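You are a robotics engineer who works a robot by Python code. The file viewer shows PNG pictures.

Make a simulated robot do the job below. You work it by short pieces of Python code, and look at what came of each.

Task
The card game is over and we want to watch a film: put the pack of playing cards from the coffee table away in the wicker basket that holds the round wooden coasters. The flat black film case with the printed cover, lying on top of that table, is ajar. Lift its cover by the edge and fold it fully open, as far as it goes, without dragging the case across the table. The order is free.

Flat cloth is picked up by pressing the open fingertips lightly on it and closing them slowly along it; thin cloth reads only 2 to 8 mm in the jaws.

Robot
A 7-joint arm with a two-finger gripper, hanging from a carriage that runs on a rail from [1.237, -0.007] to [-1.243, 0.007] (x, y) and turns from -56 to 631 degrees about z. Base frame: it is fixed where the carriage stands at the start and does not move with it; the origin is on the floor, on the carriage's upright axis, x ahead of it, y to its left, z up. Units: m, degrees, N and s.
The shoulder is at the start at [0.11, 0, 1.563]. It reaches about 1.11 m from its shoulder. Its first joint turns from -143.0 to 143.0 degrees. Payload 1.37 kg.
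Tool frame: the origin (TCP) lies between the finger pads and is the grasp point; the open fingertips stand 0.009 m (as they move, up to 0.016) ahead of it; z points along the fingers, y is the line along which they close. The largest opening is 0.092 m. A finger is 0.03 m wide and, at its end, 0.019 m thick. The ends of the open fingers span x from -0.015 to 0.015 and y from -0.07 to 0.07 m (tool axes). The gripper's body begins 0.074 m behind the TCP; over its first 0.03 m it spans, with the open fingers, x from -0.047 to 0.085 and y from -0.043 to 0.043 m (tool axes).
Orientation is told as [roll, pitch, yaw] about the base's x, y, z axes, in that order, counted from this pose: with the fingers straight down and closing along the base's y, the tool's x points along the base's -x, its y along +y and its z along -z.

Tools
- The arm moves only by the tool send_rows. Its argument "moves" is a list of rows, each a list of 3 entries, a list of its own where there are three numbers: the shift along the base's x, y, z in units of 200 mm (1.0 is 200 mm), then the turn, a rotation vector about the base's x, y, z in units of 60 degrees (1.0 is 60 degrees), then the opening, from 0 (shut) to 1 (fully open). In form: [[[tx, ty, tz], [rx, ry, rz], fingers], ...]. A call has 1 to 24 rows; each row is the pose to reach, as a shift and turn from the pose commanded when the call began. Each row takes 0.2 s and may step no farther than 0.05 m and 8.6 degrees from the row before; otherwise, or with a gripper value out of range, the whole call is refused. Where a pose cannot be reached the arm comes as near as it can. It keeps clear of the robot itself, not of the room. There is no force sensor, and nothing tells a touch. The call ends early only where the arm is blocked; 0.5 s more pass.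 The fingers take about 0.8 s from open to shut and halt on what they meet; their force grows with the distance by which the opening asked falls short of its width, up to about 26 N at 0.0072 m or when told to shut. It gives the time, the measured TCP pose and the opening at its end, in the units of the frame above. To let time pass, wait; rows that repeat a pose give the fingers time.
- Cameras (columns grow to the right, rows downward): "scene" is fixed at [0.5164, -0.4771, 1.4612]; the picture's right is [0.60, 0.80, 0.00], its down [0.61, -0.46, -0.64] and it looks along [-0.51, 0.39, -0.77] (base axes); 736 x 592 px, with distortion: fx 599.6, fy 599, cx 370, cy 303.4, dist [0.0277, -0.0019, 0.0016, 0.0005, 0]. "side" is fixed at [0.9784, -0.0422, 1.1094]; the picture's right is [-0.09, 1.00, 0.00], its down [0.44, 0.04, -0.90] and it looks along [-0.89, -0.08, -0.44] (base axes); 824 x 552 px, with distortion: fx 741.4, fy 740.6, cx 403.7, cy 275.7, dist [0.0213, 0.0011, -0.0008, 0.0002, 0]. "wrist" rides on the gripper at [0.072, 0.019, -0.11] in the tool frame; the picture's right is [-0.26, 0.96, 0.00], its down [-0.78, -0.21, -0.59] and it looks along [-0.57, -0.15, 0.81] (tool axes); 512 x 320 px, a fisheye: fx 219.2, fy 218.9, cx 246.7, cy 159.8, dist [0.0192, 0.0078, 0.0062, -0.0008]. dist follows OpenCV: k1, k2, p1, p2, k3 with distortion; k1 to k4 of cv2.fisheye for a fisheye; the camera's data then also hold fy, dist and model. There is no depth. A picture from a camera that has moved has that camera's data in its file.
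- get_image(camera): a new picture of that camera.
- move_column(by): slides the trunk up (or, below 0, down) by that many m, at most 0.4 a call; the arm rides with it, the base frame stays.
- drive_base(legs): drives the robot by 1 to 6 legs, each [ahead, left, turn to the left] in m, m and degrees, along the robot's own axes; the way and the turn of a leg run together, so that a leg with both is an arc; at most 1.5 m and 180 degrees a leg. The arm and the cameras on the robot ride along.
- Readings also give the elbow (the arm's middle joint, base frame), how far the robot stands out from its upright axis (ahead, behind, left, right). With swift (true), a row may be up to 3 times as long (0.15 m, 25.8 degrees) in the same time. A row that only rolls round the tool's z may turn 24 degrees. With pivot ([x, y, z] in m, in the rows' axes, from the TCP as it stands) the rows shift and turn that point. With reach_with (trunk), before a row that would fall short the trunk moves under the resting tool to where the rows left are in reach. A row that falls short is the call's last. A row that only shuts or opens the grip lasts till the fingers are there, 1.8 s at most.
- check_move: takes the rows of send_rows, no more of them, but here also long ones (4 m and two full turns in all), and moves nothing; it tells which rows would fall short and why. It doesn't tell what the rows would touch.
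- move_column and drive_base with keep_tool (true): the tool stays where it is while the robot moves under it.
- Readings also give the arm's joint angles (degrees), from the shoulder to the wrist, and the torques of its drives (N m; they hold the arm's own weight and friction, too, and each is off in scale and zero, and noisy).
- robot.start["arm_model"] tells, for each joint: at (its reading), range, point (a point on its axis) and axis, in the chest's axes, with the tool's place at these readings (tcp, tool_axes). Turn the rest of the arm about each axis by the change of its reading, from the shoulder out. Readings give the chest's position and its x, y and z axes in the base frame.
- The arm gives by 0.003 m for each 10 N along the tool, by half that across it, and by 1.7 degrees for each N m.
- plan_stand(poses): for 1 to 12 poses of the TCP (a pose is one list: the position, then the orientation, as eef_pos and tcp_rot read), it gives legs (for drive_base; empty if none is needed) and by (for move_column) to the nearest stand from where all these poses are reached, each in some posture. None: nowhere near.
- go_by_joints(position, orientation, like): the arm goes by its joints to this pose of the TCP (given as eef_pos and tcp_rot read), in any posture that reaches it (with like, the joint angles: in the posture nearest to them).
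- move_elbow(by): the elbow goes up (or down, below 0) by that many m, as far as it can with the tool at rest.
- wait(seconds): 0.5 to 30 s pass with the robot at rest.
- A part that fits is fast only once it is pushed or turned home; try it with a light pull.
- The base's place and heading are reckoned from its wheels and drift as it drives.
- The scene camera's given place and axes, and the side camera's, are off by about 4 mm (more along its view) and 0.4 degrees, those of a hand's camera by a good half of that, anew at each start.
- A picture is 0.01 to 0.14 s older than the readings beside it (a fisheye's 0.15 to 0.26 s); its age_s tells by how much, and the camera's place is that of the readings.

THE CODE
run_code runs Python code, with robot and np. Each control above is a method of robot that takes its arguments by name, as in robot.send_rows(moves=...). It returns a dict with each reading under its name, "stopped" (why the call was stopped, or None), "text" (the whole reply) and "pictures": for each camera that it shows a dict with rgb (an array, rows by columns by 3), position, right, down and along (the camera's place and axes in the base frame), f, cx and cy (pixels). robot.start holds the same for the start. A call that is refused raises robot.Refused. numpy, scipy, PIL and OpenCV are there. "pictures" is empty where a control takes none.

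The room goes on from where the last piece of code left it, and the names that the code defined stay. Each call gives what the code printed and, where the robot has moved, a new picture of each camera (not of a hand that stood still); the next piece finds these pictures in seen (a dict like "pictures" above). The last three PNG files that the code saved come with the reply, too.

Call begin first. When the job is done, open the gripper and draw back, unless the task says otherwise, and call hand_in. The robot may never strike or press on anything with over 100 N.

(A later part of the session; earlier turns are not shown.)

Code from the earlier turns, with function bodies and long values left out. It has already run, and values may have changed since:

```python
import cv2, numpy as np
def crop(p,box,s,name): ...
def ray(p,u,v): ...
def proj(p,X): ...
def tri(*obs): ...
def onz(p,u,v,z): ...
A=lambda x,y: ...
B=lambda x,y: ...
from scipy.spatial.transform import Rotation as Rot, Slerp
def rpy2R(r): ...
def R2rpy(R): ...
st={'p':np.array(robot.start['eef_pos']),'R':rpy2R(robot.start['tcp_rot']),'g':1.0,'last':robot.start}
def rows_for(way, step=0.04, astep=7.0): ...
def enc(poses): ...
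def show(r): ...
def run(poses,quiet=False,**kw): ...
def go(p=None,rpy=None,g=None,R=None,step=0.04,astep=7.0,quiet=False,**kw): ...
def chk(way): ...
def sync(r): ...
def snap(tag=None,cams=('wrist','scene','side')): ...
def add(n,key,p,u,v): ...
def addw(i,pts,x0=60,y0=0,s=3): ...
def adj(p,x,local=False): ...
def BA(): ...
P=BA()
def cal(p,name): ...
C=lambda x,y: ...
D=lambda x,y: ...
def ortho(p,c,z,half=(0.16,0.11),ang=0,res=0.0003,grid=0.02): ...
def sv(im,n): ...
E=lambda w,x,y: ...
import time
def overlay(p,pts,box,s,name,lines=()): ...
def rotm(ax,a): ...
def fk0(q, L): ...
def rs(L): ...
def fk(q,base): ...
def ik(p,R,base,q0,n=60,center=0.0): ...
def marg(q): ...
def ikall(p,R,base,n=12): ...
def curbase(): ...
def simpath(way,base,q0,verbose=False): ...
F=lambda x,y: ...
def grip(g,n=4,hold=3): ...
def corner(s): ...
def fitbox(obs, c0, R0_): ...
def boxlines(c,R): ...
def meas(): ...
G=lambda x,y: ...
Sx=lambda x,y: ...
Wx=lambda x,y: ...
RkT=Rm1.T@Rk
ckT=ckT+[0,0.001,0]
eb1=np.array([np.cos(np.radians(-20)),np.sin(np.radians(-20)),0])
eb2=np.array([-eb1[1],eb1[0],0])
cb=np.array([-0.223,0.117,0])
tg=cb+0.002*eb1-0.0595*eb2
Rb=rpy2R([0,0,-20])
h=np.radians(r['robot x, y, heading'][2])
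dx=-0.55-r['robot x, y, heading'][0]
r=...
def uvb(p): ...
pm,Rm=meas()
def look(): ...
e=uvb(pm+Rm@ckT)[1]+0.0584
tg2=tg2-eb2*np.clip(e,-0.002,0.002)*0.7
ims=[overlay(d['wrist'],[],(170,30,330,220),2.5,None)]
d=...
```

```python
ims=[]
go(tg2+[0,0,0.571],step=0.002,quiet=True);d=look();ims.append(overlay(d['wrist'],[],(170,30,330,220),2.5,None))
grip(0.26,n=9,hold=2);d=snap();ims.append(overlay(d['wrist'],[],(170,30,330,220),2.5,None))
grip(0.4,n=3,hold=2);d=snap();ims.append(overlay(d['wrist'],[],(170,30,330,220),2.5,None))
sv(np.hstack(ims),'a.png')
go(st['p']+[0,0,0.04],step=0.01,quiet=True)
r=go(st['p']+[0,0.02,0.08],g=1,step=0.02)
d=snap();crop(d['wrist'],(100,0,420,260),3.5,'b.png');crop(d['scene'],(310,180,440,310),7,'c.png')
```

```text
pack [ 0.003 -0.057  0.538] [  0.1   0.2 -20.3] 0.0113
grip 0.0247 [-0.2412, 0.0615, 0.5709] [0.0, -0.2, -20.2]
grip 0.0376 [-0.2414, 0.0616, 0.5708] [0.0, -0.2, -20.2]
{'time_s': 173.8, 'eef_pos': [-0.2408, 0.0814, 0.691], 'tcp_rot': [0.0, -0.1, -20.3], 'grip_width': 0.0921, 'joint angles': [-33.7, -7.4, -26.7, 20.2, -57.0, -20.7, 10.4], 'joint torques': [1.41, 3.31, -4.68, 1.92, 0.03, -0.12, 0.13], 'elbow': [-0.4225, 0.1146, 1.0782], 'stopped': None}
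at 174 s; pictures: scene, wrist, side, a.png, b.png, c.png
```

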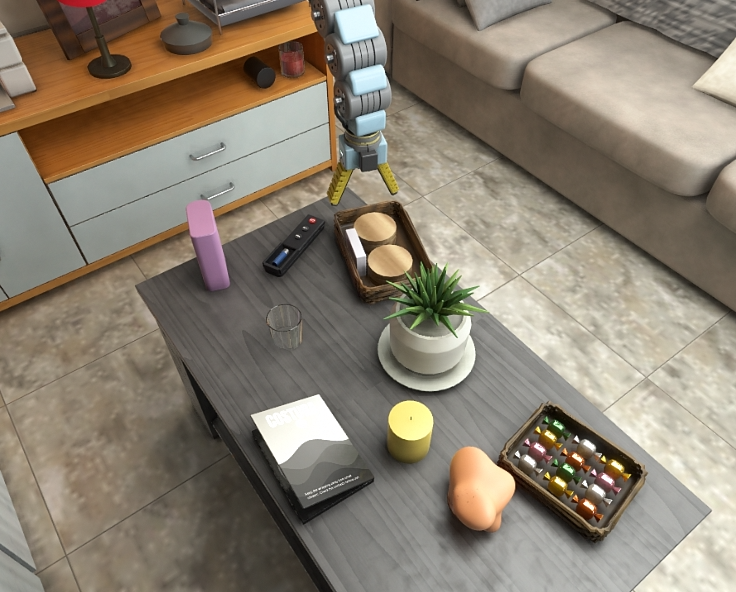

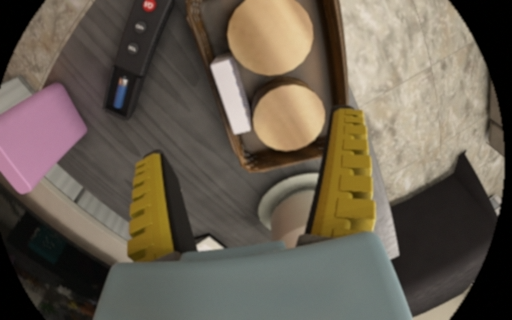

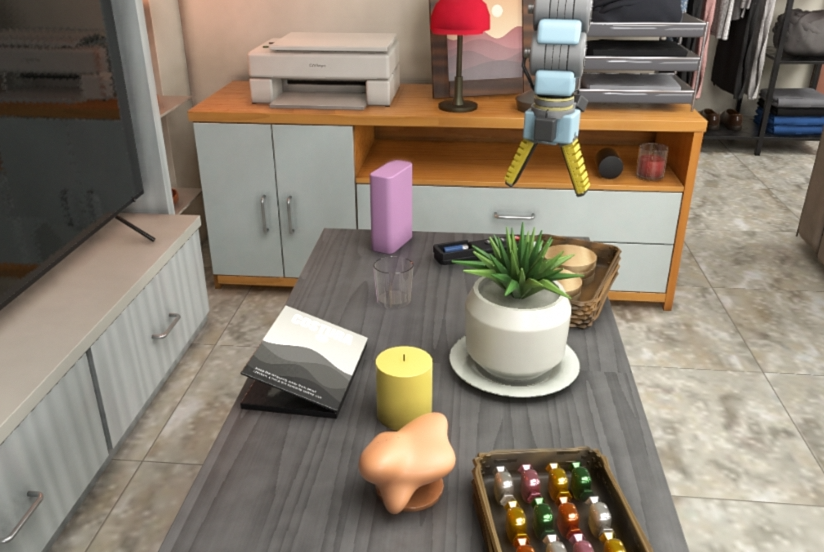

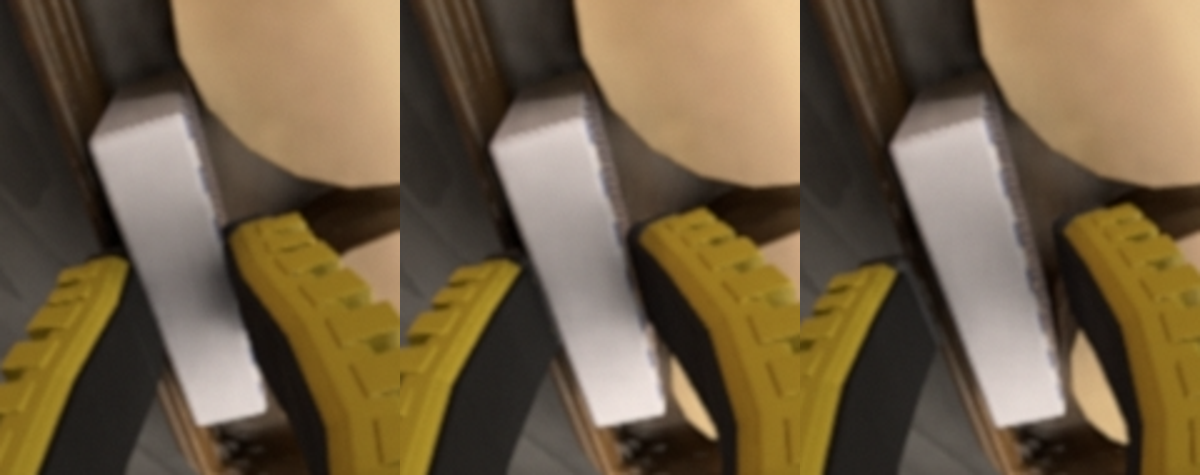

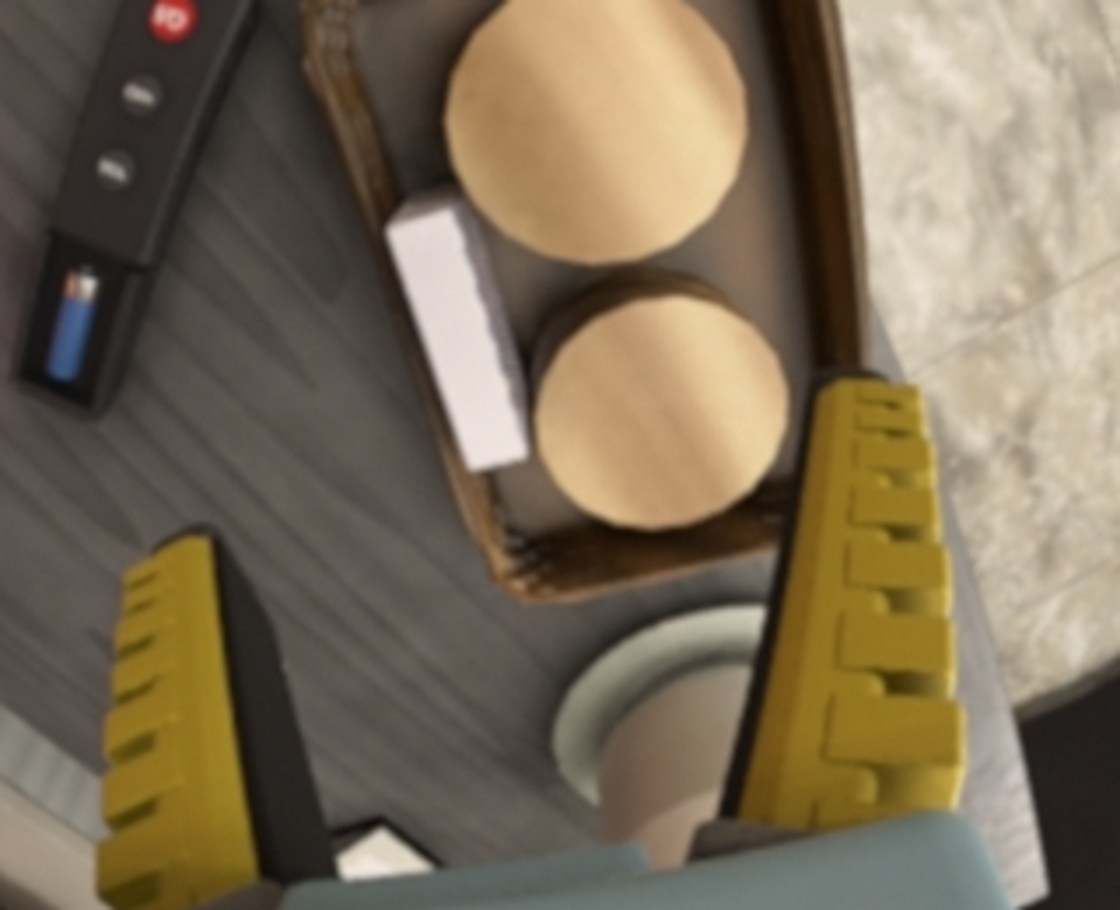

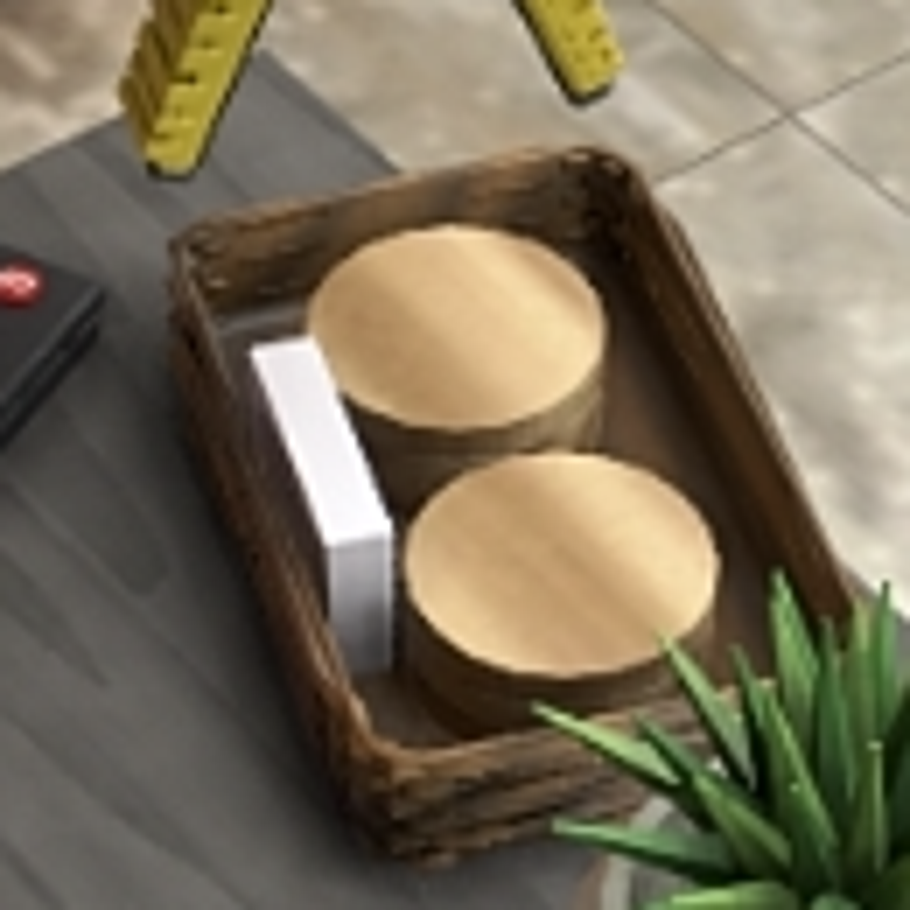

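```python
hd=P['cnh']-P['cfh']+P['cnf']-P['cff'];hd[2]=0;hd/=np.linalg.norm(hd);nn=np.array([-hd[1],hd[0],0]);Z=np.array([0,0,1.])
H0=(P['cnh']+P['cfh'])/2;H0[2]=0.514
E0=(P['cnf']+P['cff'])/2;print(hd,H0,E0,np.linalg.norm(E0-(P['cnh']+P['cfh'])/2),np.degrees(np.arctan2(E0[2]-0.5158,-(E0-H0)@nn)))
def cdir(t): t=np.radians(t);return -nn*np.cos(t)+Z*np.sin(t)
def cpose(t,r=0.134,u=0.04,dl=0,sg=1):
    z=-cdir(t+dl);x=hd*sg
    return H0+hd*u+cdir(t)*r,np.stack([x,np.cross(z,x),z],1)
res_=[]
for sg in (1,-1):
  way=[cpose(19,0.19,dl=4,sg=sg),cpose(19,dl=4,sg=sg)]+[cpose(t,sg=sg) for t in (40,60,80,100,115)]
  for bx_ in (-0.1,0.05,0.2,0.35):
    for bz in (1.05,1.12,1.19):
        base=(bx_,-52,bz)
        for q0 in ikall(*way[0],base,6)[:3]:
            m=simpath(way[1:],base,q0);res_.append((sg,base,q0,m))
res_.sort(key=lambda r:(r[3][1]>0.002,-r[3][0]))
for r_ in res_[:25]: print(r_[0],r_[1],r_[2].round(),[float(v) for v in r_[3]])
```

```text
[ 0.997 -0.078  0.   ] [ 0.091 -0.204  0.514] [ 0.082 -0.332  0.561] 0.13591436285332137 19.431304237243904
1 (-0.1, -52, 1.05) [ 58.  30. -23. -11.  28. -35. 111.] [0.0, 0.292, 0.809]
1 (-0.1, -52, 1.05) [  58.   30.  -23.  -11. -152.   35.  -69.] [0.0, 0.2651, 0.809]
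1 (-0.1, -52, 1.12) [ 26.  27.  -0. -11.  16. -34. 100.] [0.0, 0.2914, 0.818]
1 (-0.1, -52, 1.12) [ 26.  27.   0. -11.  16. -34. 100.] [0.0, 0.2914, 0.818]
1 (-0.1, -52, 1.12) [ 38.  27.  -8. -10.  18. -35. 105.] [0.0, 0.2914, 0.814]
1 (0.05, -52, 1.12) [ 25.  27.  10. -12.  -1. -34.  86.] [0.0, 0.371, 0.818]
1 (0.05, -52, 1.19) [ 40.  22.  -0.  -5.   2. -38.  92.] [0.0, 0.3125, 0.818]
1 (0.05, -52, 1.19) [-124.  -21.    8.    3.   -2.   39.  -83.] [0.0, 0.219, 0.81]
1 (0.05, -52, 1.19) [-125.  -21.    8.    3.   -2.   39.  -83.] [0.0, 0.219, 0.81]
1 (0.2, -52, 1.12) [ 48.  26.   4.  -9. -12. -36.  80.] [0.0, 0.2611, 0.8]
-1 (-0.1, -52, 1.12) [  41.   26.  -10.  -10. -162.   35.  106.] [0.0, 0.29, 0.813]
-1 (-0.1, -52, 1.12) [  41.   26.  -10.  -10. -162.   35.  106.] [0.0, 0.29, 0.813]
-1 (-0.1, -52, 1.12) [-118.  -22.   21.    4.   12.   39.  118.] [0.0, 0.3106, 0.791]
-1 (0.05, -52, 1.05) [  7.  31.  24. -13. -13. -35. -97.] [0.0, 0.3657, 0.817]
-1 (0.05, -52, 1.19) [ 41.  22.  -0.  -5.   2. -38. -88.] [0.0, 0.2883, 0.794]
-1 (0.05, -52, 1.19) [ 41.  22.  -0.  -5.   2. -38. -88.] [0.0, 0.2883, 0.794]
-1 (0.2, -52, 1.05) [ 76.  31. -16. -13.  -1. -36. -92.] [0.0, 0.3261, 0.817]
-1 (0.2, -52, 1.12) [ 54.  27.   0. -10. -11. -36. -98.] [0.0, 0.3091, 0.818]
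-1 (0.2, -52, 1.12) [  25.   23.   17.   -5.  -11.  -39. -111.] [0.0, 0.3091, 0.811]
at 174 s; pictures: none, as the robot has not moved
```

```python
def cpose(t,r=0.134,u=0.04,dl=0,sg=1,phi=0,back=0):
    c=cdir(t+dl);ph=np.radians(phi)
    z=-c*np.cos(ph)-hd*np.sin(ph);x=(hd*np.cos(ph)-c*np.sin(ph))*sg
    return H0+hd*u+cdir(t)*r-z*back,np.stack([x,np.cross(z,x),z],1)
t0=time.time();res_=[]
for phi,bxs in ((30,(0.15,0.3,0.45)),(45,(0.15,0.3,0.45,0.6)),(60,(0.3,0.45,0.6))):
  for sg in (-1,):
    kw=dict(u=0.08,r=0.125,sg=sg,phi=phi)
    way=[cpose(19,dl=5,back=0.06,**kw),cpose(19,dl=5,**kw)]+[cpose(t,**kw) for t in (40,60,80,100)]+[cpose(115,dl=-5,**kw)]
    for bx_ in bxs:
      for bz in (1.12,1.2,1.28):
        base=(bx_,-52,bz)
        seen_=[]
        for q0 in ikall(*way[0],base,6):
            if any(np.abs(q0-s).max()<15 for s in seen_):continue
            seen_.append(q0)
            m=simpath(way[1:],base,q0);res_.append(((phi,sg),base,q0,m))
res_.sort(key=lambda r:(r[3][1]>0.002,-r[3][0],r[3][1]))
for r_ in res_[:25]: print(r_[0],r_[1],r_[2].round(),[float(v) for v in r_[3]])
print(time.time()-t0)
```

```text
(60, -1) (0.45, -52, 1.2) [ 84.   5. -18.   9.  70.  33.  55.] [0.07, 0.0, 0.699]
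(60, -1) (0.45, -52, 1.2) [103.   4. -23.   5.  54.  34.  59.] [0.07, 0.0, 0.703]
(60, -1) (0.3, -52, 1.2) [ 76.   4. -23.   7.  70.  39.  64.] [0.05, 0.0, 0.712]
(45, -1) (0.6, -52, 1.12) [ 88.  13. -13.   8.  91.  34.  40.] [0.03, 0.0, 0.696]
(60, -1) (0.6, -52, 1.12) [ 82.   7. -11.  14.  81.  29.  34.] [0.0, 0.0145, 0.656]
(60, -1) (0.45, -52, 1.12) [ 84.   2. -23.  15.  56.  31.  39.] [0.0, 0.0174, 0.66]
(60, -1) (0.45, -52, 1.12) [  81.    2.  -21.   15. -120.  -32. -142.] [0.0, 0.0174, 0.657]
(45, -1) (0.45, -52, 1.2) [ 79.  10. -15.   6.  95.  37.  57.] [0.0, 0.0233, 0.728]
(60, -1) (0.6, -52, 1.2) [76. 11. -6.  5. 92. 30. 56.] [0.0, 0.0303, 0.713]
(60, -1) (0.3, -52, 1.12) [  72.    1.  -27.   14. -127.  -37. -133.] [0.0, 0.0365, 0.673]
(45, -1) (0.45, -52, 1.12) [  90.    6.  -23.   11. -111.  -37. -141.] [0.0, 0.0623, 0.687]
(45, -1) (0.3, -52, 1.12) [137. -12. -34.   5.   3.  36.  57.] [0.0, 0.0833, 0.724]
(60, -1) (0.6, -52, 1.2) [ -86.  -12.   14.   -2.   78.  -31. -118.] [0.0, 0.0994, 0.726]
(60, -1) (0.3, -52, 1.2) [-113.  -18.   20.   10.  123.  -36.  -76.] [0.0, 0.1023, 0.769]
(45, -1) (0.15, -52, 1.2) [-137.  -19.   13.    4.  149.  -39.  -80.] [0.0, 0.1161, 0.786]
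(60, -1) (0.6, -52, 1.12) [ -77.   -6.   21.  -11. -121.   28.   39.] [0.0, 0.144, 0.669]
(60, -1) (0.3, -52, 1.12) [-102.  -23.   31.   14.  139.  -36.  -71.] [0.0, 0.1443, 0.751]
(45, -1) (0.15, -52, 1.2) [ 12.  21.   3.  -6. -21. -35. -88.] [0.0, 0.146, 0.787]
(45, -1) (0.15, -52, 1.12) [141. -18. -29.   5.  -7.  38.  71.] [0.0, 0.1619, 0.754]
(45, -1) (0.6, -52, 1.12) [-85. -13.  16.  -6. -93.  35.  42.] [0.0, 0.163, 0.703]
(45, -1) (0.15, -52, 1.12) [-117.  -23.   26.    9.  157.  -39.  -72.] [0.0, 0.1665, 0.755]
(30, -1) (0.15, -52, 1.2) [-129.  -20.   13.    4.  156.  -39.  -82.] [0.0, 0.1779, 0.8]
(45, -1) (0.15, -52, 1.12) [ 43.  26. -17. -13. -17. -34. -75.] [0.0, 0.1837, 0.741]
(60, -1) (0.6, -52, 1.12) [  14.   18.   25.   -8.  -58.  -22. -110.] [0.0, 0.1851, 0.719]
(45, -1) (0.6, -52, 1.12) [  41.   22.   15.   -6.  -58.  -27. -118.] [0.0, 0.1877, 0.747]
15.169692754745483
at 174 s; pictures: none, as the robot has not moved
```

```python
t0=time.time();res_=[]
for phi in (-55,-65):
  for sg in (1,):
    kw=dict(u=-0.08,r=0.122,sg=sg,phi=phi)
    way=[cpose(19,dl=0,back=0.05,**kw),cpose(19,dl=0,**kw)]+[cpose(t,**kw) for t in (40,60,80,100,120)]
    for bx_ in (-0.65,-0.55,-0.45,-0.35):
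      for bz in (1.14,1.18,1.22):
        base=(bx_,-52,bz)
        seen_=[]
        for q0 in ikall(*way[0],base,10):
            if any(np.abs(q0-s).max()<15 for s in seen_):continue
            seen_.append(q0)
            m=simpath(way[1:],base,q0);res_.append(((phi,sg),base,q0,m))
res_.sort(key=lambda r:(r[3][1]>0.002,-r[3][0],r[3][1]))
for r_ in res_[:25]: print(r_[0],r_[1],r_[2].round(),[float(v) for v in r_[3]])
print(time.time()-t0)
print(cpose(19,**kw),R2rpy(cpose(19,**kw)[1]))
```

```text
(-65, 1) (-0.45, -52, 1.22) [ 12.   3.   7.  12.  97. -30. 131.] [0.23, 0.0, 0.679]
(-65, 1) (-0.35, -52, 1.22) [-25.  -2.  21.   8. -34.  30. -61.] [0.19, 0.0, 0.698]
(-65, 1) (-0.35, -52, 1.22) [  2.   1.  16.  11. 118. -32. 125.] [0.19, 0.0, 0.687]
(-65, 1) (-0.35, -52, 1.22) [-73. -11.  20.   8.  18.  26. -74.] [0.18, 0.0, 0.714]
(-65, 1) (-0.45, -52, 1.18) [ -3.   1.  14.  15. 116. -27. 137.] [0.16, 0.0, 0.66]
(-65, 1) (-0.55, -52, 1.18) [ -9.   4.  10.  13. 111. -25. 137.] [0.12, 0.0, 0.663]
(-55, 1) (-0.45, -52, 1.22) [ -9.   5.  15.   8. 109. -31. 128.] [0.11, 0.0, 0.702]
(-65, 1) (-0.65, -52, 1.14) [ 55.   3. -23.   9.  32. -27. 135.] [0.11, 0.0, 0.673]
(-65, 1) (-0.65, -52, 1.18) [-14.   8.   7.   8. 108. -23. 131.] [0.11, 0.0, 0.68]
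(-55, 1) (-0.55, -52, 1.14) [ 69.  -0. -26.  13.   9. -36. 134.] [0.1, 0.0, 0.682]
(-65, 1) (-0.35, -52, 1.18) [-68. -14.  24.  12.  23.  23. -75.] [0.1, 0.0, 0.706]
(-65, 1) (-0.35, -52, 1.18) [-11.  -3.  22.  13. -42.  29. -51.] [0.1, 0.0, 0.676]
(-55, 1) (-0.35, -52, 1.22) [ -5.   3.  19.   8. 114. -34. 125.] [0.09, 0.0, 0.704]
(-65, 1) (-0.45, -52, 1.22) [-28.   1.  19.   8. -40.  27. -58.] [0.09, 0.0, 0.692]
(-65, 1) (-0.45, -52, 1.22) [ -3.   2.  12.  11. -66.  28. -52.] [0.09, 0.0, 0.684]
(-65, 1) (-0.35, -52, 1.18) [  4.  -1.  18.  14. 122. -31. 134.] [0.09, 0.0, 0.667]
(-55, 1) (-0.45, -52, 1.18) [-11.   3.  17.  12. 116. -30. 138.] [0.07, 0.0, 0.679]
(-65, 1) (-0.45, -52, 1.14) [  0.  -1.  15.  18. 116. -26. 146.] [0.07, 0.0, 0.64]
(-65, 1) (-0.55, -52, 1.22) [120.  -5. -22.   2. -24. -30. 115.] [0.05, 0.0, 0.714]
(-55, 1) (-0.55, -52, 1.22) [-17.  10.  13.   3. 107. -30. 122.] [0.04, 0.0, 0.721]
(-55, 1) (-0.35, -52, 1.22) [-84. -12.  20.   6.  18.  28. -69.] [0.03, 0.0, 0.728]
(-55, 1) (-0.35, -52, 1.22) [-20.   2.  22.   6. -53.  34. -58.] [0.03, 0.0, 0.711]
(-65, 1) (-0.45, -52, 1.18) [-28.  -2.  21.  12. -35.  25. -50.] [0.03, 0.0, 0.673]
(-55, 1) (-0.65, -52, 1.14) [-10.  10.   7.   9.  95. -26. 143.] [0.02, 0.0, 0.675]
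(-65, 1) (-0.55, -52, 1.22) [  2.   6.   4.   9. -81.  26. -53.] [0.02, 0.0, 0.688]
36.37603235244751
(array([ 0.003, -0.313,  0.554]), array([[ 0.354, -0.025,  0.935],
       [-0.887, -0.325,  0.327],
       [ 0.295, -0.946, -0.138]])) [-81.72   17.161 111.76 ]
at 174 s; pictures: none, as the robot has not moved
```

```python
OBST={'plant':((0.04,0.025),0.105,0.745),'candle':((0.168,-0.124),0.038,0.6),'fig':((0.31,-0.10),0.075,0.62),'glass':((-0.153,-0.171),0.04,0.575),'pink':((-0.39,-0.2),0.07,0.675)}
def clear(q,base,skip=()):
    pts,R,_=fk(q,base);p=pts[-1]
    S=[(x,0.07) for x in pts[4:10]]+[(x,0.055) for x in pts[10:14]]+[(pts[14],0.045),(p-R[:,2]*0.1,0.048),(p+R@[0.072,0.019,-0.11],0.025),(p+R@[0,0.03,-0.045],0.018),(p+R@[0,-0.03,-0.045],0.018)]
    best=(9,None)
    for x,r in S:
        for n,(c,rad,top) in OBST.items():
            if n in skip: continue
            dd=np.hypot(max(0,np.hypot(x[0]-c[0],x[1]-c[1])-rad),max(0,x[2]-top))-r
            if dd<best[0]:best=(dd,n)
        dd=np.linalg.norm([max(0,-0.467-x[0],x[0]-0.55),max(0,-0.357-x[1],x[1]-0.2),max(0,x[2]-0.502)])-r
        if dd<best[0]:best=(dd,'table')
    return round(best[0],3),best[1]
t0=time.time();res_=[]
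for phi,u in ((0,0.04),(25,0.06),(40,0.075)):
  for sg in (1,-1):
    kw=dict(u=u,r=0.134,sg=sg,phi=phi)
    way=[cpose(19,dl=10,back=0.045,**kw),cpose(19,dl=10,**kw)]+[cpose(t,dl=5,**kw) for t in (40,60)]
    for bx_ in ((-0.15,0.05,0.25) if phi==0 else (0.15,0.3,0.45)):
      for bz in (1.1,1.16,1.22):
        base=(bx_,-52,bz)
        seen_=[]
        for q0 in ikall(*way[0],base,6):
            if any(np.abs(q0-s).max()<15 for s in seen_):continue
            seen_.append(q0)
            m=simpath(way[1:],base,q0);res_.append(((phi,sg),base,q0,m,marg(q0)))
res_.sort(key=lambda r:(r[3][1]>0.002,-min(r[3][0],r[4]),r[3][1]))
for r_ in res_[:30]: print(r_[0],r_[1],r_[2].round(),[float(v) for v in r_[3]],round(r_[4],2))
print(time.time()-t0)
```

```text
(40, -1) (0.45, -52, 1.22) [ 88.  13. -17.   3. 101.  36.  66.] [0.09, 0.0, 0.765] 0.07
(40, 1) (0.45, -52, 1.22) [ 81.  12. -14.   5. -76. -36.  62.] [0.09, 0.0, 0.76] 0.07
(40, 1) (0.45, -52, 1.16) [  92.    8.  -22.    9.   81.   37. -133.] [0.06, 0.0, 0.727] 0.05
(40, 1) (0.45, -52, 1.1) [  89.    7.  -23.   14. -108.  -37.   35.] [0.08, 0.0, 0.696] 0.05
(40, -1) (0.45, -52, 1.1) [  92.    7.  -25.   13. -110.  -37. -145.] [0.02, 0.0, 0.698] 0.06
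(40, 1) (0.3, -52, 1.1) [  98.    0.  -35.   11.   47.   39. -132.] [0.01, 0.0, 0.71] 0.0
(40, -1) (0.3, -52, 1.1) [ 98.   0. -35.  11.  47.  39.  48.] [0.01, 0.0, 0.708] 0.0
(40, 1) (0.45, -52, 1.22) [ 38.  19.   9.  -5. -43. -29.  74.] [0.0, 0.0542, 0.789] 0.25
(40, -1) (0.45, -52, 1.22) [  39.   19.    8.   -5.  -43.  -29. -106.] [0.0, 0.0542, 0.79] 0.25
(40, 1) (0.15, -52, 1.22) [  9.  21.   6.  -8. -18. -32.  93.] [0.0, 0.0651, 0.809] 0.17
(40, -1) (0.15, -52, 1.22) [ 10.  21.   6.  -8. -19. -32. -87.] [0.0, 0.0651, 0.809] 0.17
(40, 1) (0.45, -52, 1.22) [-95. -18.  15.   4. -65.  34. -99.] [0.0, 0.0693, 0.796] 0.12
(40, -1) (0.45, -52, 1.22) [ -93.  -17.   16.    4.  113.  -35. -100.] [0.0, 0.0693, 0.794] 0.11
(40, 1) (0.15, -52, 1.22) [-126.  -19.   17.    5.  -34.   37.  -76.] [0.0, 0.0696, 0.81] 0.04
(40, -1) (0.15, -52, 1.22) [-126.  -19.   17.    5.  -34.   37.  104.] [0.0, 0.0696, 0.81] 0.04
(40, 1) (0.15, -52, 1.22) [ 34.  21.  -7.  -8. 156.  33. -78.] [0.0, 0.0717, 0.814] 0.05
(25, 1) (0.45, -52, 1.16) [ 48.  23.   9.  -6. -40. -31.  67.] [0.0, 0.0721, 0.806] 0.21
(25, 1) (0.45, -52, 1.16) [  55.   24.    5.   -8.  139.   31. -109.] [0.0, 0.0721, 0.813] 0.16
(25, -1) (0.45, -52, 1.16) [ 54.  24.   6.  -7. 139.  31.  70.] [0.0, 0.0721, 0.812] 0.15
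(40, -1) (0.45, -52, 1.16) [ -83.   -8.   24.   -8. -102.   37.   49.] [0.0, 0.0725, 0.732] 0.05
(0, 1) (-0.15, -52, 1.22) [ 20.  21.   0.  -4.  20. -35. 107.] [0.0, 0.0733, 0.834] 0.09
(0, -1) (-0.15, -52, 1.22) [ 22.  21.  -1.  -4.  19. -35. -73.] [0.0, 0.0733, 0.834] 0.09
(40, -1) (0.3, -52, 1.22) [ 11.  20.  14.  -8. -27. -29. -99.] [0.0, 0.0733, 0.797] 0.24
(0, -1) (0.25, -52, 1.22) [  60.   19.   -1.    0.  -17.  -39. -105.] [0.0, 0.0737, 0.833] 0.0
(25, -1) (0.45, -52, 1.16) [ 98.  18. -20.   0. 116.  39.  66.] [0.0, 0.0737, 0.811] 0.0
(40, 1) (0.3, -52, 1.22) [-105.  -19.   19.    7.  -48.   35.  -82.] [0.0, 0.0766, 0.81] 0.1
(40, -1) (0.3, -52, 1.22) [ 63.  21. -13.  -9. -42. -33. -81.] [0.0, 0.0816, 0.813] 0.17
(40, 1) (0.45, -52, 1.16) [ 15.  21.  22.  -8. -38. -27.  67.] [0.0, 0.0855, 0.778] 0.31
(40, -1) (0.45, -52, 1.16) [  17.   21.   21.   -8.  -40.  -27. -111.] [0.0, 0.0855, 0.781] 0.31
(40, -1) (0.45, -52, 1.16) [ 24.  23.  18. -10. 134.  26.  75.] [0.0, 0.0855, 0.79] 0.18
22.474618196487427
at 174 s; pictures: none, as the robot has not moved
```

```python
def simarc(kw,base,q0,ts,verbose=False):
    q=np.array(q0,float);m=1;em=0;cl=(9,None)
    for t in ts:
        p,R=cpose(19.4,back=0.05,**kw) if t is None else cpose(t,**kw)
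        q,e=ik(p,R,base,q,n=20,center=0.2);c=clear(q,base)
        m=min(m,marg(q));em=max(em,e);cl=min(cl,c)
        if verbose:print(t,p,R2rpy(R).round(),q.round(),round(marg(q),2),round(e,4),c)
    return round(float(m),2),round(float(em),4),cl
ts=[None,19.4,25,32,40,50,60,70,80,90,100,110]
t0=time.time();res_=[]
for phi in (55,65):
  for sg in (-1,):
    kw=dict(u=0.08,r=0.122,sg=sg,phi=phi)
    for bx_ in (0.4,0.47,0.54,0.61):
      for bz in (1.16,1.2,1.24):
        base=(bx_,-52,bz);seen_=[]
        for q0 in ikall(*cpose(19.4,back=0.05,**kw),base,10):
            if any(np.abs(q0-s).max()<15 for s in seen_):continue
            seen_.append(q0)
            res_.append(((phi,sg),base,q0,simarc(kw,base,q0,ts)))
res_.sort(key=lambda r:(r[3][1]>0.002,-r[3][0],r[3][1]))
for r_ in res_[:20]: print(r_[0],r_[1],r_[2].round(),r_[3])
print(time.time()-t0)
```

```text
(65, -1) (0.61, -52, 1.2) [  49.   15.    7.   -3.  -74.  -26. -108.] (0.23, 0.0004, (np.float64(0.0), 'fig'))
(65, -1) (0.61, -52, 1.2) [  65.   11.    0.    5.  -83.  -29. -123.] (0.23, 0.0004, (np.float64(0.0), 'fig'))
(65, -1) (0.54, -52, 1.2) [  78.    7.   -9.    8. -100.  -31. -128.] (0.22, 0.0, (np.float64(0.0), 'fig'))
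(65, -1) (0.61, -52, 1.16) [  52.    7.    7.   10.  -68.  -30. -137.] (0.2, 0.0, (np.float64(0.0), 'fig'))
(65, -1) (0.47, -52, 1.2) [ 84.   5. -15.   8.  67.  32.  53.] (0.17, 0.0, (np.float64(0.0), 'fig'))
(65, -1) (0.47, -52, 1.24) [  65.    9.   -7.    5.  -88.  -33. -115.] (0.15, 0.0, (np.float64(0.0), 'fig'))
(65, -1) (0.47, -52, 1.24) [  39.    8.    3.    6.  -64.  -33. -117.] (0.15, 0.0, (np.float64(0.0), 'fig'))
(65, -1) (0.4, -52, 1.2) [ 86.   3. -20.   8.  59.  34.  56.] (0.13, 0.0, (np.float64(0.0), 'fig'))
(65, -1) (0.4, -52, 1.2) [  78.    4.  -17.    9. -113.  -34. -126.] (0.12, 0.0, (np.float64(0.0), 'fig'))
(65, -1) (0.47, -52, 1.16) [ 88.   2. -19.  12.  58.  30.  44.] (0.11, 0.0, (np.float64(0.0), 'fig'))
(65, -1) (0.47, -52, 1.16) [  81.    3.  -16.   13. -116.  -31. -137.] (0.11, 0.0, (np.float64(0.0), 'fig'))
(55, -1) (0.47, -52, 1.2) [  79.    8.  -13.    7.  -95.  -35. -126.] (0.1, 0.0, (np.float64(0.015), 'fig'))
(55, -1) (0.61, -52, 1.16) [  86.   12.  -10.    5.  -93.  -31. -131.] (0.1, 0.0, (np.float64(0.015), 'fig'))
(65, -1) (0.54, -52, 1.2) [76.  7. -9.  8. 82. 31. 52.] (0.1, 0.0, (np.float64(0.0), 'fig'))
(65, -1) (0.4, -52, 1.24) [ 66.   7. -12.   5.  88.  35.  66.] (0.09, 0.0, (np.float64(0.0), 'fig'))
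(65, -1) (0.4, -52, 1.24) [  66.    7.  -12.    5.  -92.  -35. -114.] (0.09, 0.0, (np.float64(0.0), 'fig'))
(65, -1) (0.4, -52, 1.16) [ 88.   0. -22.  11.  50.  32.  48.] (0.07, 0.0, (np.float64(0.0), 'fig'))
(55, -1) (0.4, -52, 1.2) [ 79.   7. -17.   7.  80.  37.  56.] (0.05, 0.0, (np.float64(0.015), 'fig'))
(55, -1) (0.4, -52, 1.2) [  78.    7.  -17.    7. -100.  -37. -124.] (0.05, 0.0, (np.float64(0.015), 'fig'))
(65, -1) (0.61, -52, 1.2) [ 49.  15.   8.  -3. 107.  26.  71.] (0.05, 0.0004, (np.float64(0.0), 'fig'))
31.501224040985107
at 174 s; pictures: none, as the robot has not moved
```

```python
go([-0.24,-0.05,0.76],[0,0,-20],quiet=True)
r=go([-0.24,-0.27,0.76],[0,0,-30])
h=np.radians(r['robot x, y, heading'][2]);dx=0.6
r=robot.drive_base(legs=[[dx*np.cos(h),-dx*np.sin(h),0]]);show(r);sync(r);print(r['robot x, y, heading'])
dx=0.54-r['robot x, y, heading'][0]
r=robot.drive_base(legs=[[dx*np.cos(h),-dx*np.sin(h),0]],keep_tool=True);show(r);sync(r);print(r['robot x, y, heading'],r['chest position'])
```

```text
{'time_s': 177.3, 'eef_pos': [-0.2401, -0.2701, 0.7583], 'tcp_rot': [0.4, 0.1, -30.1], 'grip_width': 0.0921, 'joint angles': [-4.5, -4.0, -11.1, 27.7, -21.6, -32.5, -25.2], 'joint torques': [0.95, 10.61, -1.19, 4.2, -0.04, -0.08, 0.18], 'elbow': [-0.3671, -0.0859, 1.0418], 'stopped': None}
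{'time_s': 180.7, 'eef_pos': [0.3601, -0.2733, 0.7584], 'tcp_rot': [0.2, -0.1, -29.9], 'grip_width': 0.0921, 'joint angles': [-4.6, -4.0, -11.1, 27.7, -21.7, -32.5, -25.1], 'joint torques': [1.52, 8.66, -1.21, 3.6, 0.08, -0.16, 0.08], 'elbow': [0.229, -0.0885, 1.0404], 'stopped': None}
[0.0509, 0.0003, -51.7]
{'time_s': 191.3, 'eef_pos': [0.3656, -0.2735, 0.7577], 'tcp_rot': [0.3, -0.1, -29.7], 'grip_width': 0.0921, 'joint angles': [71.6, -4.2, 20.7, 26.3, 40.3, -29.7, -83.5], 'joint torques': [1.04, 7.87, 3.43, 3.34, 0.01, -0.12, 0.04], 'elbow': [0.4521, -0.0743, 1.0678], 'stopped': None}
[0.544, -0.0031, -51.9] [0.5452, -0.003, 1.5014]
at 191 s; pictures: scene, wrist, side
```

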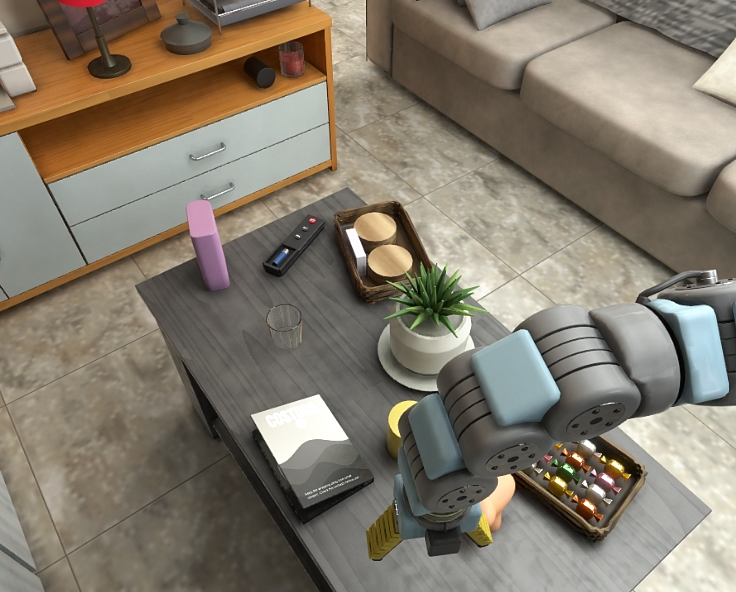

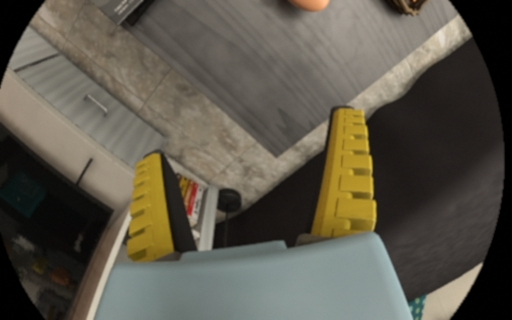

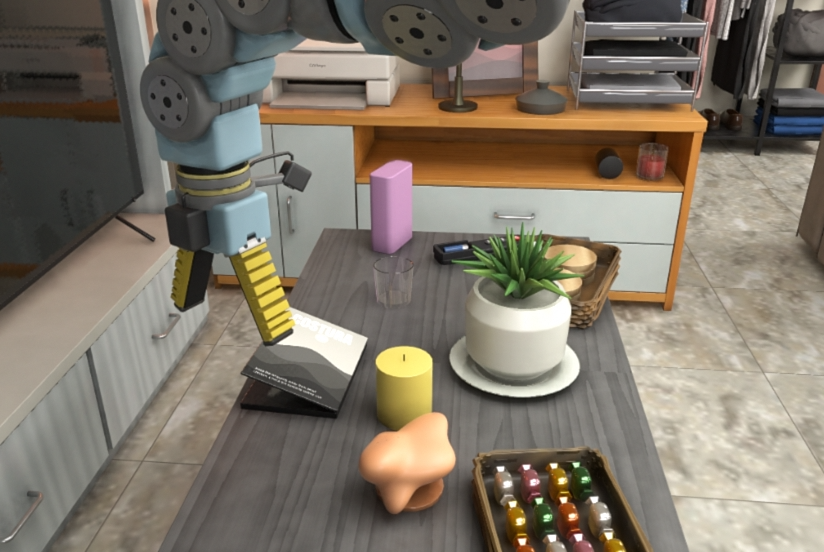

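```python
def state():
    r=st['last'];q=np.array(r['joint angles']);print('q',q,'margin',round(marg(q),2),'clear',clear(q,curbase()),'chest z',r['chest position'][2])
def safe_go(p,R,g=None,**kw):
    r=robot.check_move(moves=enc([(np.array(p,float),R,1.0)]))
    if not r['text'].startswith('every'): print('NOT GOING',r['text']);return None
    r=go(p,R=R,g=g,quiet=True,**kw);state();return r
def col(by,keep):
    p,R=st['p'].copy(),st['R'].copy()
    r=robot.move_column(by=by,keep_tool=keep);sync(r)
    if r['stopped']:print(r['text'])
    print(r['eef_pos'],r['tcp_rot']);state();return r
kw=dict(u=0.08,r=0.122,sg=-1,phi=60)
pp,Rp=cpose(19.4,back=0.07,**kw);print(pp,R2rpy(Rp))
r=safe_go([0.25,-0.34,0.76],rpy2R([0,35,-25]))
if r:
    col(-0.12,False);col(-0.06,True)
    Rmid=Slerp([0,1],Rot.from_matrix([st['R'],Rp]))(0.5).as_matrix()
    r=safe_go([0.24,-0.36,0.62],Rmid)
```

```text
[ 0.22  -0.363  0.566] [80.014 16.718 54.037]
q [ 38.   -0.6  20.7  18.9   9.  -29.5 -69.8] margin 0.24 clear (np.float64(0.216), 'fig') chest z 1.5015
[0.2495, -0.3404, 0.6432] [-0.3, 35.1, -25.2]
q [ 38.6  -0.6  20.4  19.1   8.2 -29.5 -70.2] margin 0.24 clear (np.float64(0.144), 'fig') chest z 1.3818
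[0.2495, -0.3389, 0.6435] [-0.3, 35.1, -25.2]
q [ 45.6  -1.4  23.   23.6  12.6 -33.6 -71.9] margin 0.14 clear (np.float64(0.141), 'fig') chest z 1.3211
q [  4.9   5.6  24.2   5.5   2.9 -29.7 -98.1] margin 0.24 clear (np.float64(0.116), 'table') chest z 1.3111
at 199 s; pictures: scene, wrist, side
```

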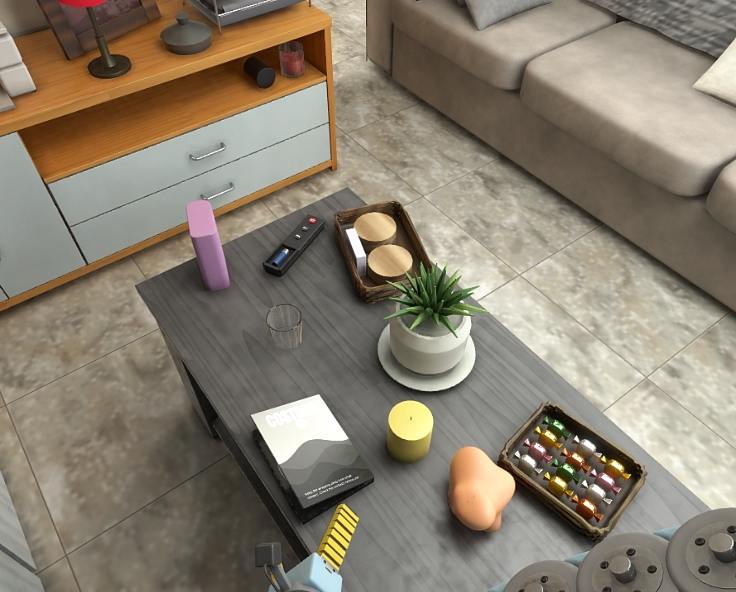

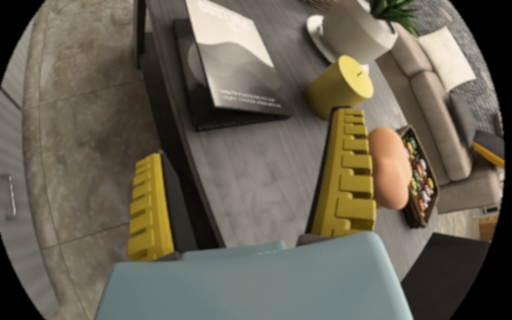

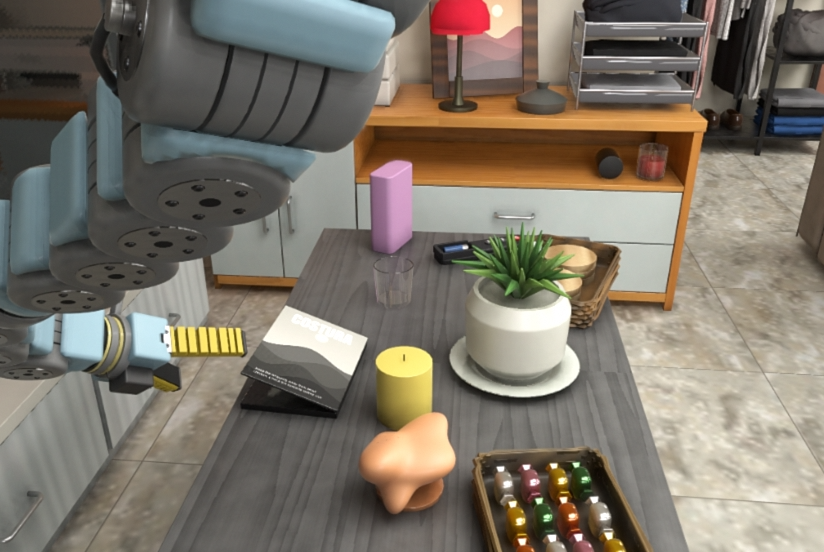

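```python
dM=snap()
col(-0.09,True)
r=safe_go([0.235,-0.372,0.60],Rp,g=0.6,astep=5)
col(-0.02,True)
r=safe_go(pp,Rp,step=0.015)
way=[(*cpose(t,**kw),0) for t in (19.4,25,30,40,50,60,70,80,90)]
chk(way)
d=snap();wa=cal(d['wrist'],'wrist')
overlay(wa,[P[k] for k in('cnh','cnf','wt','cff','cfh','bnf','bnh')],(100,0,420,260),3.5,'a.png');
overlay(cal(dM['wrist'],'wrist'),[P[k] for k in('cnh','cnf','wt','cff','cfh','bnf','bnh')],(150,0,400,170),4.5,'b.png');
```

```text
[0.2394, -0.3606, 0.6207] [46.1, 38.2, 20.4]
q [ 14.4   0.   30.8  17.1  19.7 -39.3 -96.5] margin -0.01 clear (np.float64(0.118), 'table') chest z 1.2227
q [  15.8   10.4   16.3    2.4  -38.4  -31.2 -122.8] margin 0.2 clear (np.float64(0.072), 'table') chest z 1.2228
[0.2341, -0.3718, 0.5987] [80.0, 16.9, 54.1]
q [   3.    11.3   21.6   -1.2  -31.4  -29.  -122.2] margin 0.26 clear (np.float64(0.073), 'table') chest z 1.2022
q [  25.9   11.4   13.     1.9  -47.1  -30.3 -120.7] margin 0.22 clear (np.float64(0.042), 'table') chest z 1.2018
every row is in reach
at 207 s; pictures: scene, wrist, side, a.png, b.png
```

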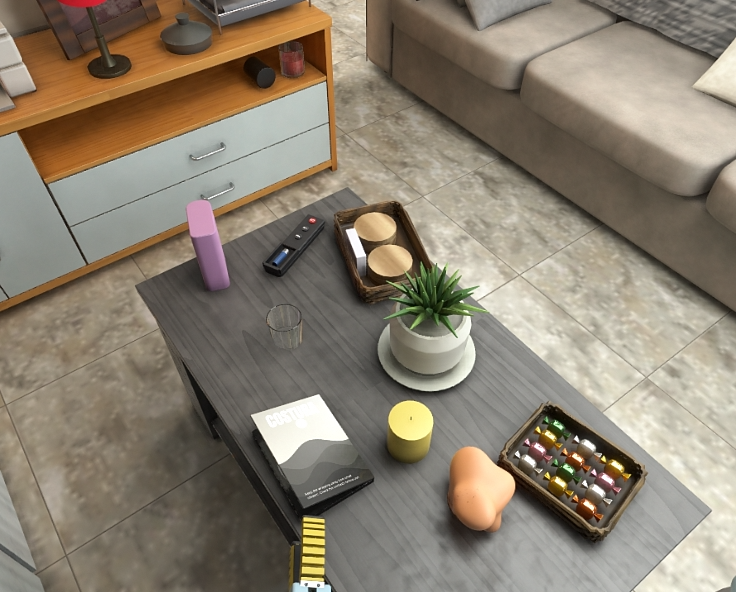

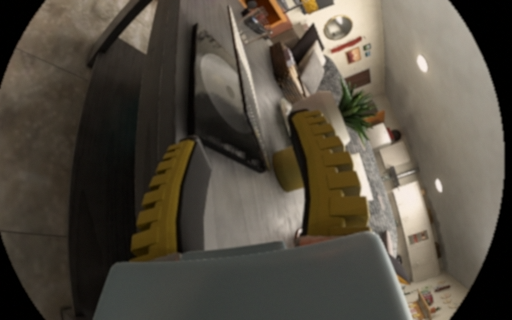

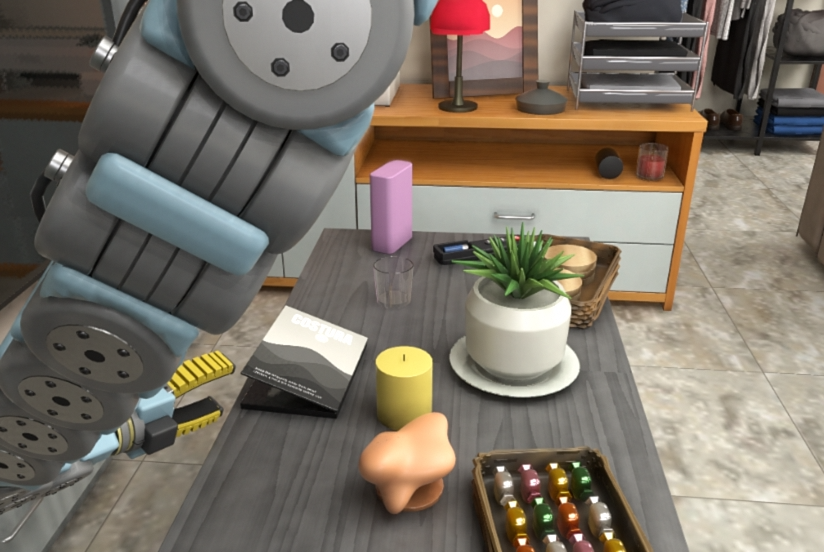

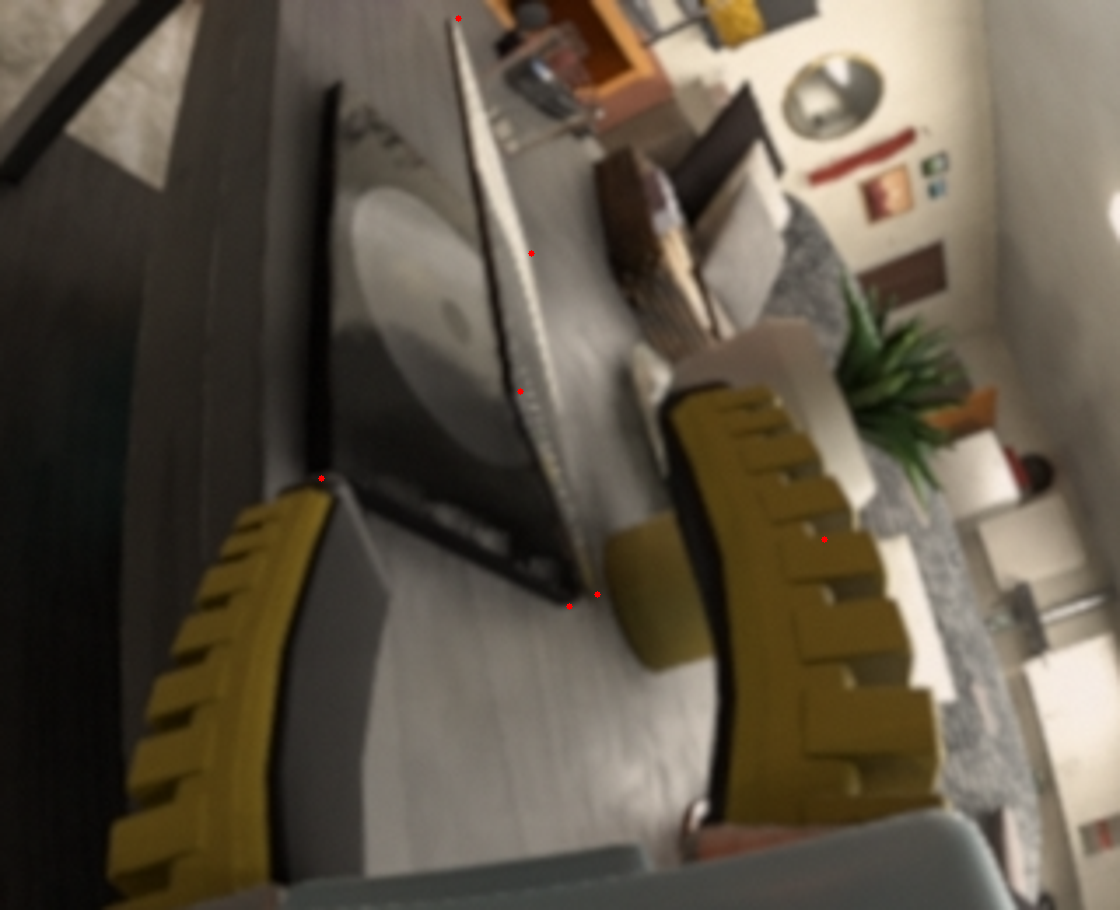

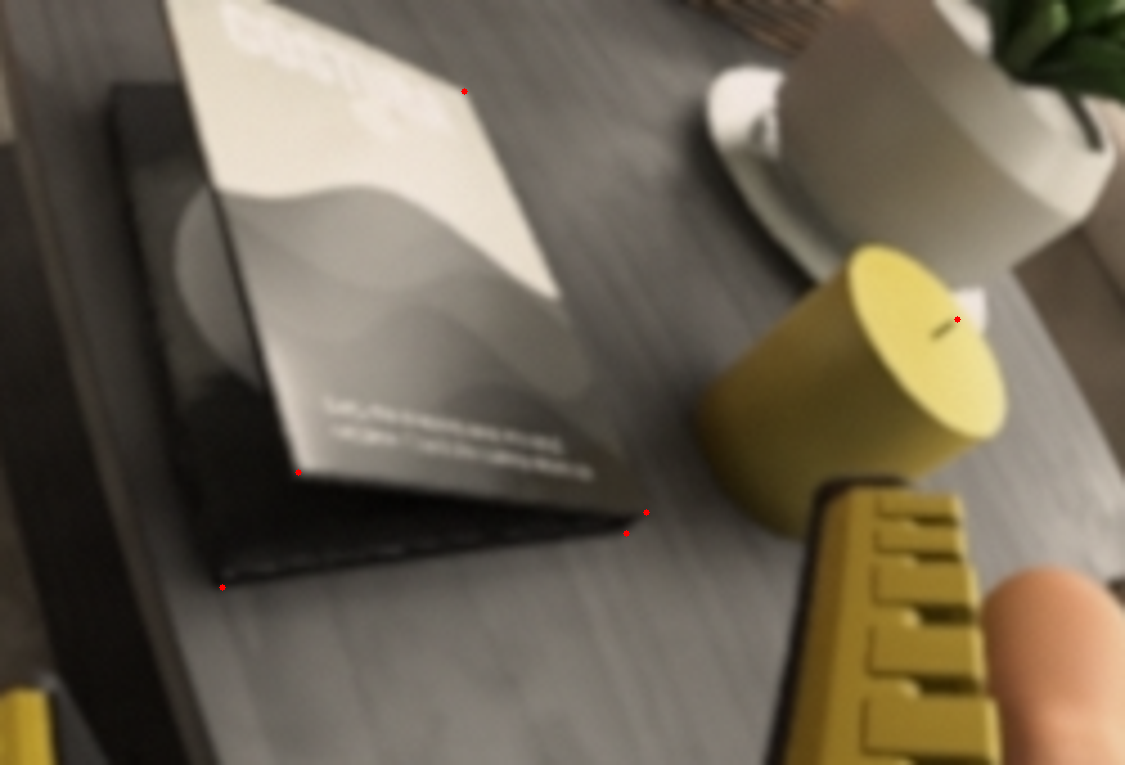

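```python
kw=dict(u=0.084,r=0.126,sg=-1,phi=60)
T0=20.3
go(*cpose(T0,back=0.06,**kw)[:1],R=cpose(T0,**kw)[1],g=0.18,quiet=True);grip(0.18,n=1,hold=2)
r=go(cpose(T0,back=0.034,**kw)[0],step=0.007)
def views():
    d=snap()
    overlay(cal(d['wrist'],'wrist'),[],(140,0,360,220),4.5,'a.png')
    overlay(cal(d['side'],'side'),[],(170,250,450,450),4,'b.png')
    overlay(cal(d['scene'],'scene'),[],(230,350,450,570),4,'c.png');return d
d=views()
```

```text
grip 0.0176 [0.2157, -0.3612, 0.567] [79.3, 17.4, 53.9]
{'time_s': 209.4, 'eef_pos': [0.1962, -0.3471, 0.5652], 'tcp_rot': [79.3, 17.4, 53.9], 'grip_width': 0.0176, 'joint angles': [25.1, 10.7, 14.7, 1.9, -44.9, -29.2, -120.6], 'joint torques': [0.83, 11.03, 6.81, 1.16, -1.44, -0.91, 0.09], 'elbow': [0.5243, -0.3624, 0.7637], 'stopped': None}
at 210 s; pictures: scene, wrist, side, a.png, b.png, c.png
```

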